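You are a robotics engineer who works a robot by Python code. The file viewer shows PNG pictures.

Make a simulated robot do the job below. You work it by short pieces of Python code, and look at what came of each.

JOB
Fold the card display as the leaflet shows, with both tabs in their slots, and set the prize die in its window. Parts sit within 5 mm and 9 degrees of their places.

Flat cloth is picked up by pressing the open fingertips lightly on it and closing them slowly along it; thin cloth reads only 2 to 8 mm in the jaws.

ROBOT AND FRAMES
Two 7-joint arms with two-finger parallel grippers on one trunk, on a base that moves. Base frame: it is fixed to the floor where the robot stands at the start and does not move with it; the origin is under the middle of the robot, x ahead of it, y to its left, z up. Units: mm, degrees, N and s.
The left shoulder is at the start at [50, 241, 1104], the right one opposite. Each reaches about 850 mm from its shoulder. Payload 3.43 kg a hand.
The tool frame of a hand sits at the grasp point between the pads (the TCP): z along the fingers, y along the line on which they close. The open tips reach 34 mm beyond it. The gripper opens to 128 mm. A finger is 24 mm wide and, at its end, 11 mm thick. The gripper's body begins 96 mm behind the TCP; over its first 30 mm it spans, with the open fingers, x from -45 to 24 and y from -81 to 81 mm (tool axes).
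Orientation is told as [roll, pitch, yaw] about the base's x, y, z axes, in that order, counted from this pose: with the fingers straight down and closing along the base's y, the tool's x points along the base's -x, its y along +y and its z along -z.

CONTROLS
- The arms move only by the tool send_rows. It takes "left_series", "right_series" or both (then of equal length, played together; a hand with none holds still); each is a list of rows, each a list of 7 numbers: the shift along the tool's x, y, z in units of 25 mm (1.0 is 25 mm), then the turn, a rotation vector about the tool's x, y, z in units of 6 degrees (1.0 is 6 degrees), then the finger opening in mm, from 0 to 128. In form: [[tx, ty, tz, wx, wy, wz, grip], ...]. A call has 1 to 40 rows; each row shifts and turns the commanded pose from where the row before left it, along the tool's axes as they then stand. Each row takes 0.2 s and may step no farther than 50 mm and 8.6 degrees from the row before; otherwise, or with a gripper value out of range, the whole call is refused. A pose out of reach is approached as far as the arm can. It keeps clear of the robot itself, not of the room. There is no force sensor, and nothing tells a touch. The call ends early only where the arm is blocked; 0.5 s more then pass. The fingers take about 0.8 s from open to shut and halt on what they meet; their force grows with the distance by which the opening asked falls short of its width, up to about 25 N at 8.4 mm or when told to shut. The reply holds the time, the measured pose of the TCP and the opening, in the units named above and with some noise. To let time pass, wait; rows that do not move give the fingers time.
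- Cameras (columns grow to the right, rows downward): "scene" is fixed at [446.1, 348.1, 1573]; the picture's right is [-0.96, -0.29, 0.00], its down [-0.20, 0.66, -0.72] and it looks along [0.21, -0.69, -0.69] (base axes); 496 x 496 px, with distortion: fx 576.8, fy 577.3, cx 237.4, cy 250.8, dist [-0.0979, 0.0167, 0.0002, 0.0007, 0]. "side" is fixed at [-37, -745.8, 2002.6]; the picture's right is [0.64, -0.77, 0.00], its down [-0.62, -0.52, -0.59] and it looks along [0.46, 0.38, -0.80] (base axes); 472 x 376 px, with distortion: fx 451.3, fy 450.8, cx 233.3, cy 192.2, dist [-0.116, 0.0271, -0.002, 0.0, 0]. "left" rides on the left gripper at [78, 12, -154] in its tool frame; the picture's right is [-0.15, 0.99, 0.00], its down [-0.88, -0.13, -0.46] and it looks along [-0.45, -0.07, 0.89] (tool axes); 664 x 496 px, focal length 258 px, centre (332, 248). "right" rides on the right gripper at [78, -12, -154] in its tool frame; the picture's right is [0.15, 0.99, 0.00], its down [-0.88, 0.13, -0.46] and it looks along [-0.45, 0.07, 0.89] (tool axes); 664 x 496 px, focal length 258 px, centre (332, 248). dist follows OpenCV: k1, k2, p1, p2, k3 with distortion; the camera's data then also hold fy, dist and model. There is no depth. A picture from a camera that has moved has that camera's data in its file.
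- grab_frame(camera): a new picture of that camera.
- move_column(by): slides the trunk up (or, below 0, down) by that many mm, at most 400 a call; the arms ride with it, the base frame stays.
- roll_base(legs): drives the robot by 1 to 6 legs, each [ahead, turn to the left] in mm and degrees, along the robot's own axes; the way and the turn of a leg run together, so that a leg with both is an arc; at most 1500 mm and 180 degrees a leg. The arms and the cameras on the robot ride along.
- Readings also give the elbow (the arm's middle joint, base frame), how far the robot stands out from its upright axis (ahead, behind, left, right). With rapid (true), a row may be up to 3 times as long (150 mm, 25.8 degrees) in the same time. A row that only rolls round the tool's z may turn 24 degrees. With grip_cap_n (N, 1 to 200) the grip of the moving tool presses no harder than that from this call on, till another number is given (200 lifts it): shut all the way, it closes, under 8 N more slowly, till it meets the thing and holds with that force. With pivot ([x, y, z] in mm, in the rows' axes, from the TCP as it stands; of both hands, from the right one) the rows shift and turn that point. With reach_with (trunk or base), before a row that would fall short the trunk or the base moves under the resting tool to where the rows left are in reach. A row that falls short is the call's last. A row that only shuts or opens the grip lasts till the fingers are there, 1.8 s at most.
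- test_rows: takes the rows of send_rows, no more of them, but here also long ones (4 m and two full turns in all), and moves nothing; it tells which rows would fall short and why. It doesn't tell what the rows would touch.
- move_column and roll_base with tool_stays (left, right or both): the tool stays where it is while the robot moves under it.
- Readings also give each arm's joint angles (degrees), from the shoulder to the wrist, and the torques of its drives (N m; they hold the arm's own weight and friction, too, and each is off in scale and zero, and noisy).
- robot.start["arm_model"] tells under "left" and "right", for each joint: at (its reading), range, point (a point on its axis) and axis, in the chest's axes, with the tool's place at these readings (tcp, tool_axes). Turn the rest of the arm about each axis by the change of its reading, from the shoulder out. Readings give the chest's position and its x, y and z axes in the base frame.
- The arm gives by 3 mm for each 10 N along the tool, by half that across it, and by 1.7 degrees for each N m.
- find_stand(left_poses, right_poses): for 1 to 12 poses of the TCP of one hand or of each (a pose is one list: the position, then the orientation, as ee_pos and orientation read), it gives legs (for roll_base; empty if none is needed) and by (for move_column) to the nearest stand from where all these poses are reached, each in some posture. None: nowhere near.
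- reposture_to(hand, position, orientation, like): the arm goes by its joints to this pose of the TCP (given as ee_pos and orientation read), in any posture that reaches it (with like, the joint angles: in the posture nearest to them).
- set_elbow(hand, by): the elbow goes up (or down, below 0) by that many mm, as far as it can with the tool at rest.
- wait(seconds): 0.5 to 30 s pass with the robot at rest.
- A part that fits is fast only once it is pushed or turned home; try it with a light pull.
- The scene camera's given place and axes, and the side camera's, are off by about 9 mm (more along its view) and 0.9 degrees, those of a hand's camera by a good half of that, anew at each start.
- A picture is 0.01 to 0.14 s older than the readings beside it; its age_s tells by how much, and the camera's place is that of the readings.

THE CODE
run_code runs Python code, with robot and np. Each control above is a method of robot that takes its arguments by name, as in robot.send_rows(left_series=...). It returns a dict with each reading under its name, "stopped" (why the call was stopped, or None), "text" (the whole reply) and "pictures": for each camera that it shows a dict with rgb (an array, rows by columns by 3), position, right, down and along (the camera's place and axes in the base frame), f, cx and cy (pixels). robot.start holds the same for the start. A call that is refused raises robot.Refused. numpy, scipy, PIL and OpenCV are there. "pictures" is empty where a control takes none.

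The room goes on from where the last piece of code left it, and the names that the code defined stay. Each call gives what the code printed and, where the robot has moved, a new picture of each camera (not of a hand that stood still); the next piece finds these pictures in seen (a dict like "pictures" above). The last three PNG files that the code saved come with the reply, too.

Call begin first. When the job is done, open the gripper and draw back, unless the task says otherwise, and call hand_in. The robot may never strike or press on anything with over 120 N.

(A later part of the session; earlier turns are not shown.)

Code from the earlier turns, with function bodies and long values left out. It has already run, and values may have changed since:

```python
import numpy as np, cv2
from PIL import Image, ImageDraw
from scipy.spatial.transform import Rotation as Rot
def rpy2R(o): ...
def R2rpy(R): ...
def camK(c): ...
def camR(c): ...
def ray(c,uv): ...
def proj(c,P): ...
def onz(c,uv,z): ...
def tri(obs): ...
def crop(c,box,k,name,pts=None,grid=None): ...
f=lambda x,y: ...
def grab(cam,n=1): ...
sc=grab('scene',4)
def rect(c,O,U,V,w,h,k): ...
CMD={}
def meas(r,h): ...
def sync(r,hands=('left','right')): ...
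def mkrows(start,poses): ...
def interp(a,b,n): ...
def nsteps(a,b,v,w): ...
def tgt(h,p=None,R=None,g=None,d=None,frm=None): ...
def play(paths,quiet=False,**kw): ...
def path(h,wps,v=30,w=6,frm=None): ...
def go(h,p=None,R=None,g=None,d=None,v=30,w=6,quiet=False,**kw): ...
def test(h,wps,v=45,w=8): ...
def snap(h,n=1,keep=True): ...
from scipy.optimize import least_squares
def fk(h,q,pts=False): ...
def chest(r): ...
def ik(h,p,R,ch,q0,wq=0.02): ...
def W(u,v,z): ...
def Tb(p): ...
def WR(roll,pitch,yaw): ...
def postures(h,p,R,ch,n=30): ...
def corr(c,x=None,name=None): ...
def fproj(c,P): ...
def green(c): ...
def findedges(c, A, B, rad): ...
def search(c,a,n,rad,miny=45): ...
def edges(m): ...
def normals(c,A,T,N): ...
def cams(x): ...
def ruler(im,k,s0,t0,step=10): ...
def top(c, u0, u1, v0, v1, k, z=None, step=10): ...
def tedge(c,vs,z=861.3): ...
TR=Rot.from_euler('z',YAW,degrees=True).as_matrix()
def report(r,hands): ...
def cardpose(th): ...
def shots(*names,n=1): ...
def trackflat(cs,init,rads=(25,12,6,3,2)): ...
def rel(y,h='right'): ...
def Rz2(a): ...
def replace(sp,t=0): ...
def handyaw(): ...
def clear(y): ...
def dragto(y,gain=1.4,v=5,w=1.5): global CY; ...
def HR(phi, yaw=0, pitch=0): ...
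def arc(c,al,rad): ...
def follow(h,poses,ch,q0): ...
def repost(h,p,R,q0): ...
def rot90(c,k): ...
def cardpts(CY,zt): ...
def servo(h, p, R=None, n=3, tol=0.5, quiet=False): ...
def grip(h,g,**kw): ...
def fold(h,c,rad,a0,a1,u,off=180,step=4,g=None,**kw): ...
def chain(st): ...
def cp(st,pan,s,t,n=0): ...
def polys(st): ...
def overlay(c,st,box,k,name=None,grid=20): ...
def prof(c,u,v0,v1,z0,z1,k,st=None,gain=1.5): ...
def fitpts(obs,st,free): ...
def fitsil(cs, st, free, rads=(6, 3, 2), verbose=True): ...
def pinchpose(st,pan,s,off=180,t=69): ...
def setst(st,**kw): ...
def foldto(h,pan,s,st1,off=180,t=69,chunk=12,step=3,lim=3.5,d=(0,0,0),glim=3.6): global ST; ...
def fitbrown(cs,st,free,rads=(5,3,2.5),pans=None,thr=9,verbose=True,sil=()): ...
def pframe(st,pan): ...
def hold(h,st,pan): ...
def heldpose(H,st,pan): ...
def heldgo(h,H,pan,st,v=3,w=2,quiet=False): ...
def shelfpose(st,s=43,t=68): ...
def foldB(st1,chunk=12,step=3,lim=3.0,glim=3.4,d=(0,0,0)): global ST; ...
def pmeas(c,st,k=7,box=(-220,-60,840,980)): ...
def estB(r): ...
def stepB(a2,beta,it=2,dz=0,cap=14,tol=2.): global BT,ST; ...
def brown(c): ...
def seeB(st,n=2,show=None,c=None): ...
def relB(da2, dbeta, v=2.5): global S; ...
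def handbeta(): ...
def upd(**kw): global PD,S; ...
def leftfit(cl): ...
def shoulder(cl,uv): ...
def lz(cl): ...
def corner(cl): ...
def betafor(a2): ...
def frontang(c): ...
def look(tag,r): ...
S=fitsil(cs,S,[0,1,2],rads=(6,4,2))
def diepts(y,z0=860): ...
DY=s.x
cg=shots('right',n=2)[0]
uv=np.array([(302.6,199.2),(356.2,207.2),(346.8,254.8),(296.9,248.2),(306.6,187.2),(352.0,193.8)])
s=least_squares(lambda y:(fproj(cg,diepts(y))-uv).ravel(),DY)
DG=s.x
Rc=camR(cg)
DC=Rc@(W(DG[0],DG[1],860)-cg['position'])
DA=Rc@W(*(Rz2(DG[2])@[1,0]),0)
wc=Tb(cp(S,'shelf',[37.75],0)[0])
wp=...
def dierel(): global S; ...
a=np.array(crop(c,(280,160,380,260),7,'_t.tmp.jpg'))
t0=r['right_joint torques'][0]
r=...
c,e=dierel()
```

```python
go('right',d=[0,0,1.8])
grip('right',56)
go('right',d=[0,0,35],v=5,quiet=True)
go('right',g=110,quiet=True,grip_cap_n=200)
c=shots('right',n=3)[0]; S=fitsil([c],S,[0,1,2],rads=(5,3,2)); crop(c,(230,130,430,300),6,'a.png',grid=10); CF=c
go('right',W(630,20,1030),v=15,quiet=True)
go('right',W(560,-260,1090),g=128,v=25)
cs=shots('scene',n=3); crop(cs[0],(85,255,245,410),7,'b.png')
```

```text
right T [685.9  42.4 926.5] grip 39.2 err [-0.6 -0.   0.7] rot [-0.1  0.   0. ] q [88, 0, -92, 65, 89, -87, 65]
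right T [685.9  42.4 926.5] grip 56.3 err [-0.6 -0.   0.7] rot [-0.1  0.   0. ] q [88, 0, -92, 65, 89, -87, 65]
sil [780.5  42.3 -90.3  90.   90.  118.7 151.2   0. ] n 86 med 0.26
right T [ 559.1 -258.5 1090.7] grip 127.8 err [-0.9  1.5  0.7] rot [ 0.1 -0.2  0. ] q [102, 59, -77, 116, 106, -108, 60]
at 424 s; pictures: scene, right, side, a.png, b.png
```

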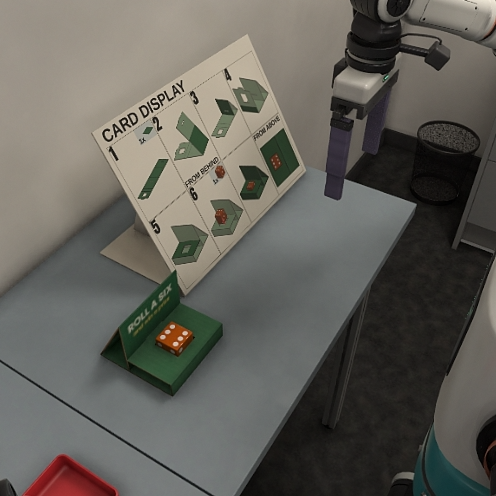

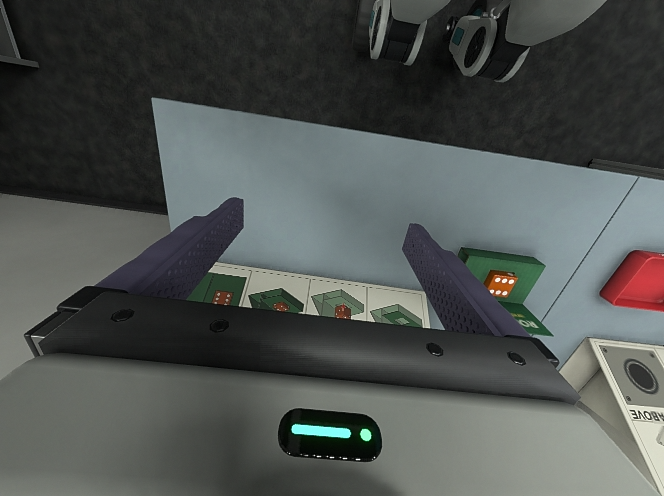

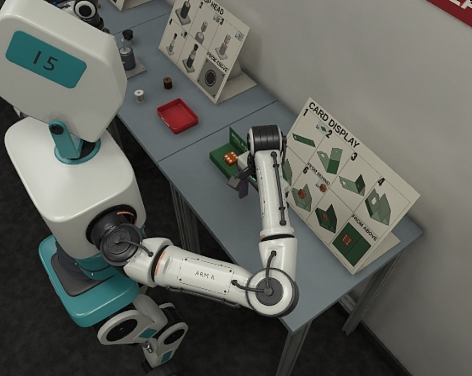

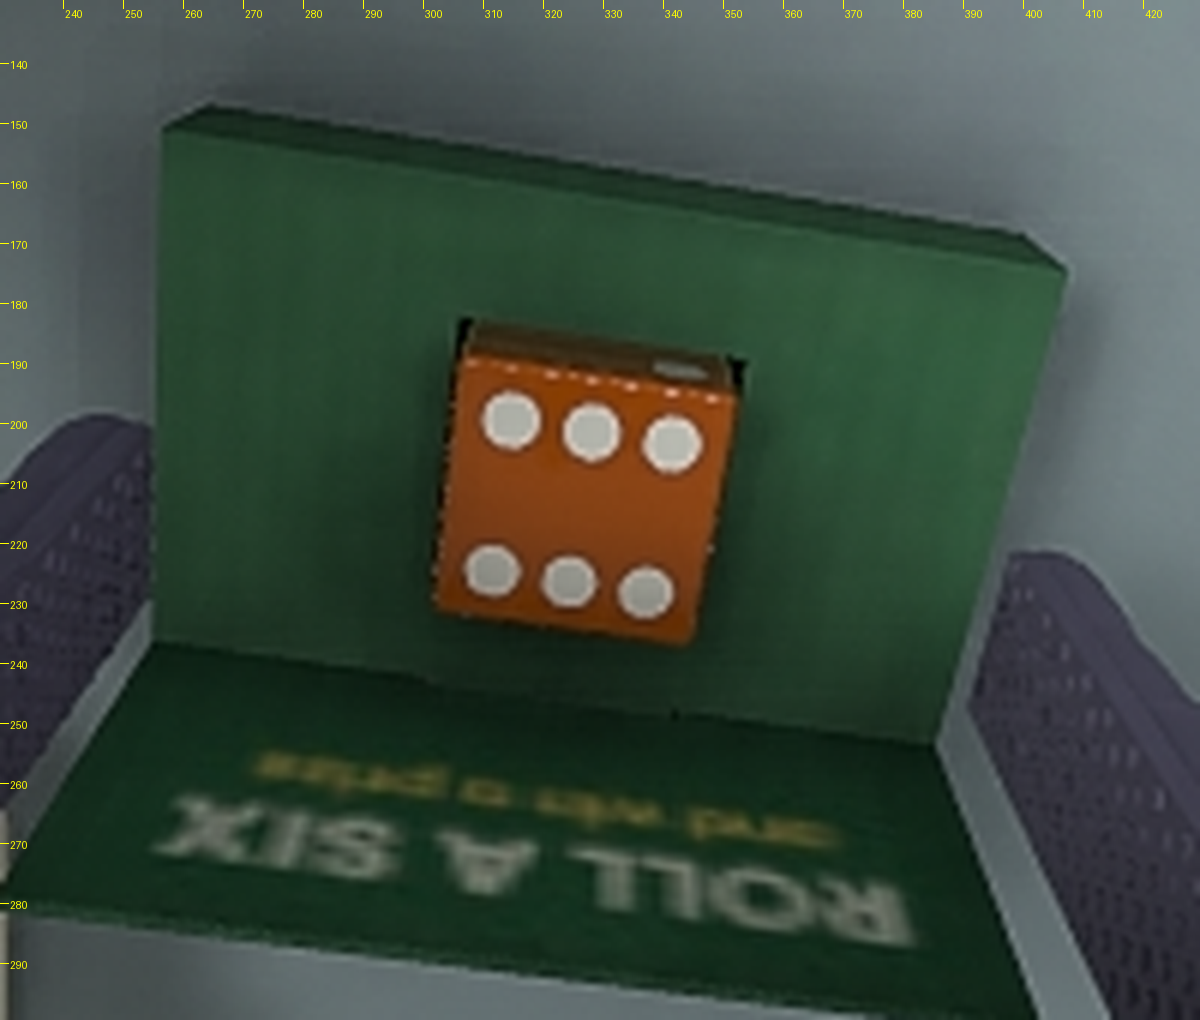

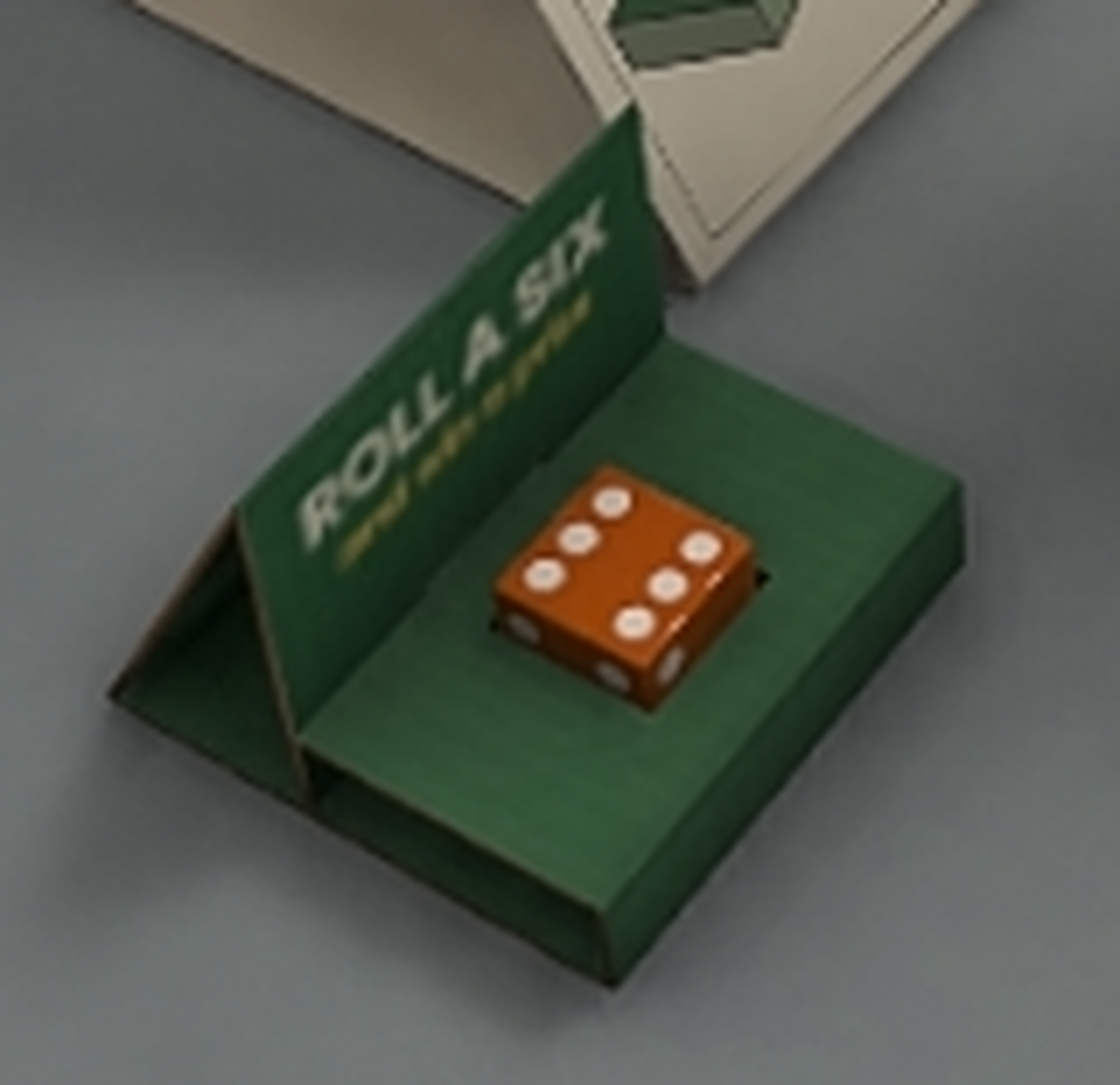

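```python
R=TR@Rot.from_euler('x',35,degrees=True).as_matrix()@rpy2R([0,0,90])
wp=[tgt('right',W(620,-200,1020),WR(0,0,60),128),tgt('right',W(650,-125,945),R,128)]
s=test('right',wp); print(s)
if s.startswith('every'):
    play({'right':path('right',wp,v=18)}); robot.wait(seconds=10)
    c=shots('right',n=3)[0]
    im=rect(c,W(800,-23,975),-TR[:,0],np.array([0,0,-1.]),175,130,7); Image.fromarray((255*(im/255.)**.65).astype(np.uint8)).save('a.png')
    uv=np.array([(306.3,188.2),(353.2,195.2),(344.8,237.0),(301.3,230.8)])
    s_=least_squares(lambda y:(fproj(CF,diepts([y[0],y[1],y[2],39.7],y[3])[:4])-uv).ravel(),[686,42,0,863]); print('die',s_.x,'window',Tb(cp(S,'shelf',[37.75],0)[0]),S[2]+90)
    play({'right':path('right',[wp[0],tgt('right',W(540,-300,1090),WR(0,0,0),128)],v=22)})
go('left',g=128,grip_cap_n=200); robot.wait(seconds=1)
cs=shots('scene','side',n=2)
Image.fromarray(np.hstack([sc['rgb'],cs[0]['rgb']])).save('b.png')
```

```text
every row is in reach
right T [ 650.6 -125.6  945. ] grip 127.8 err [ 0.6 -0.6  0. ] rot [ 0.2 -0.1 -0.2] q [72, 51, -74, 100, 104, -68, -47]
die [685.6  42.7  -0.6 863.6] window [686.   42.8 889.5] -0.3074822008995426
right T [ 538.7 -300.6 1089.3] grip 127.8 err [-1.3 -0.6 -0.7] rot [-0.  -0.1 -0.3] q [101, 68, -75, 119, 106, -110, 56]
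left T [ 478.1  438.8 1087. ] grip 127.9 err [-1.9 -1.2  2. ] rot [ 0.1 -0.1  0.2] q [106, 93, -78, 119, 104, -115, 49]
at 445 s; pictures: scene, right, left, side, a.png, b.png
```

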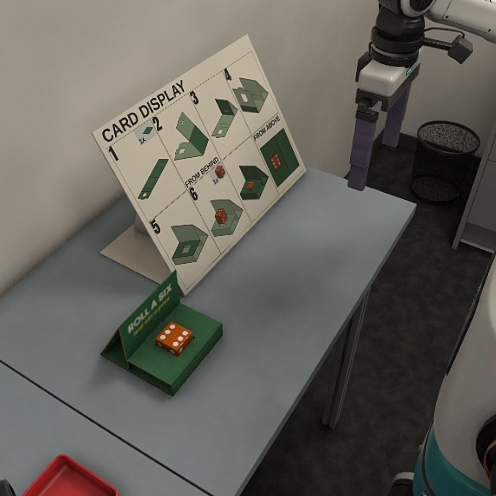

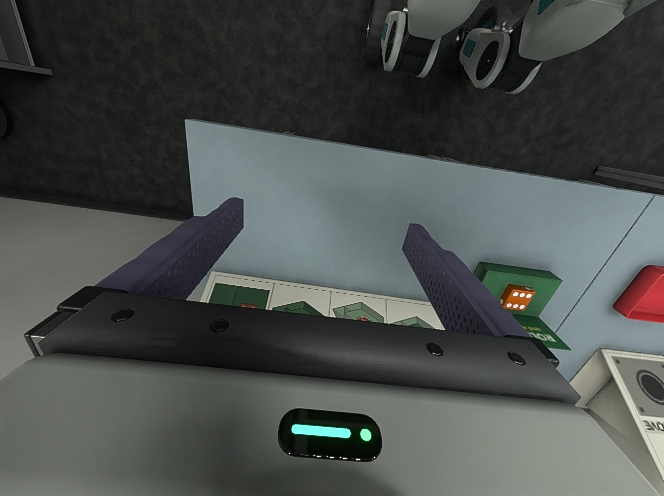

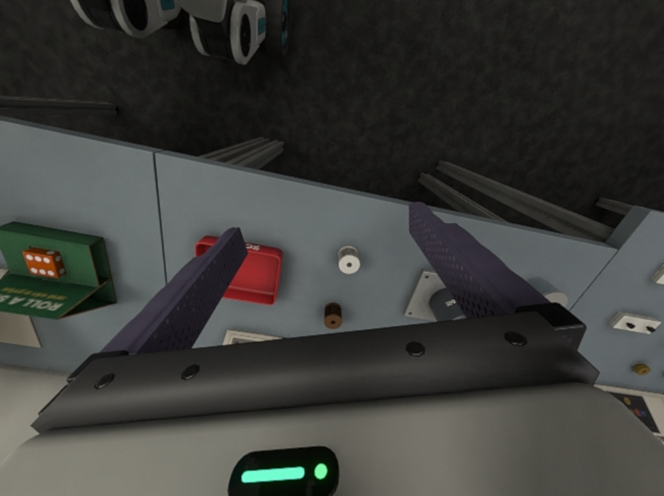

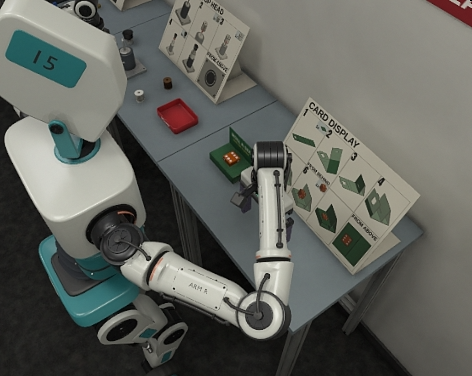

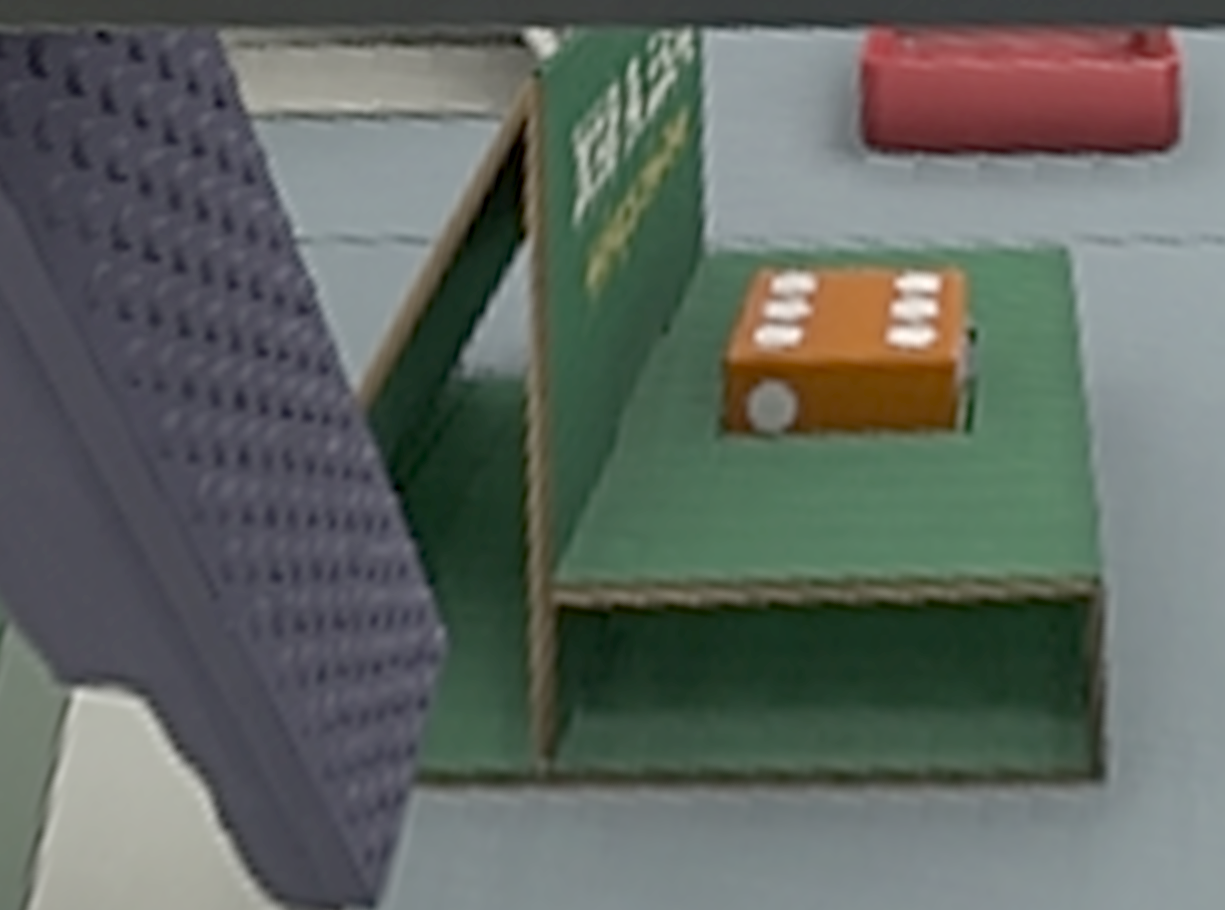

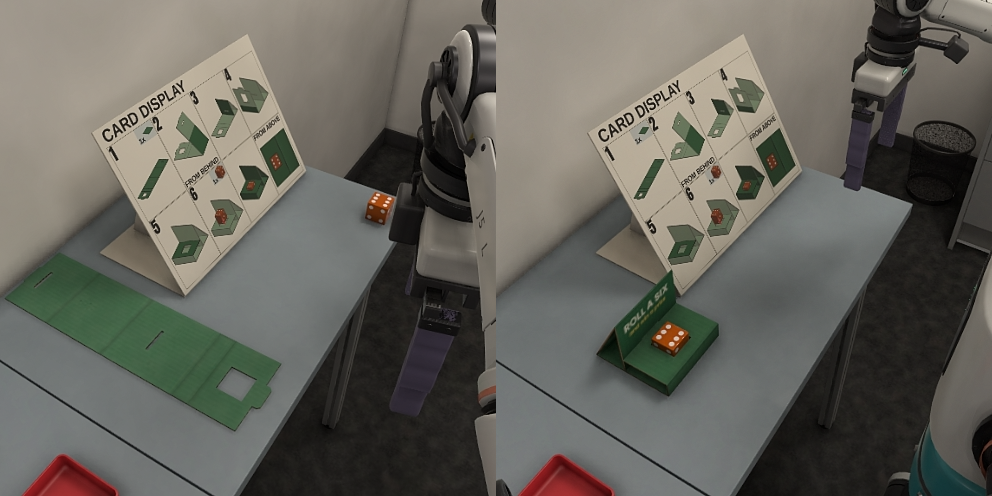

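Request:
hand_in()

```text
Handed in.
```

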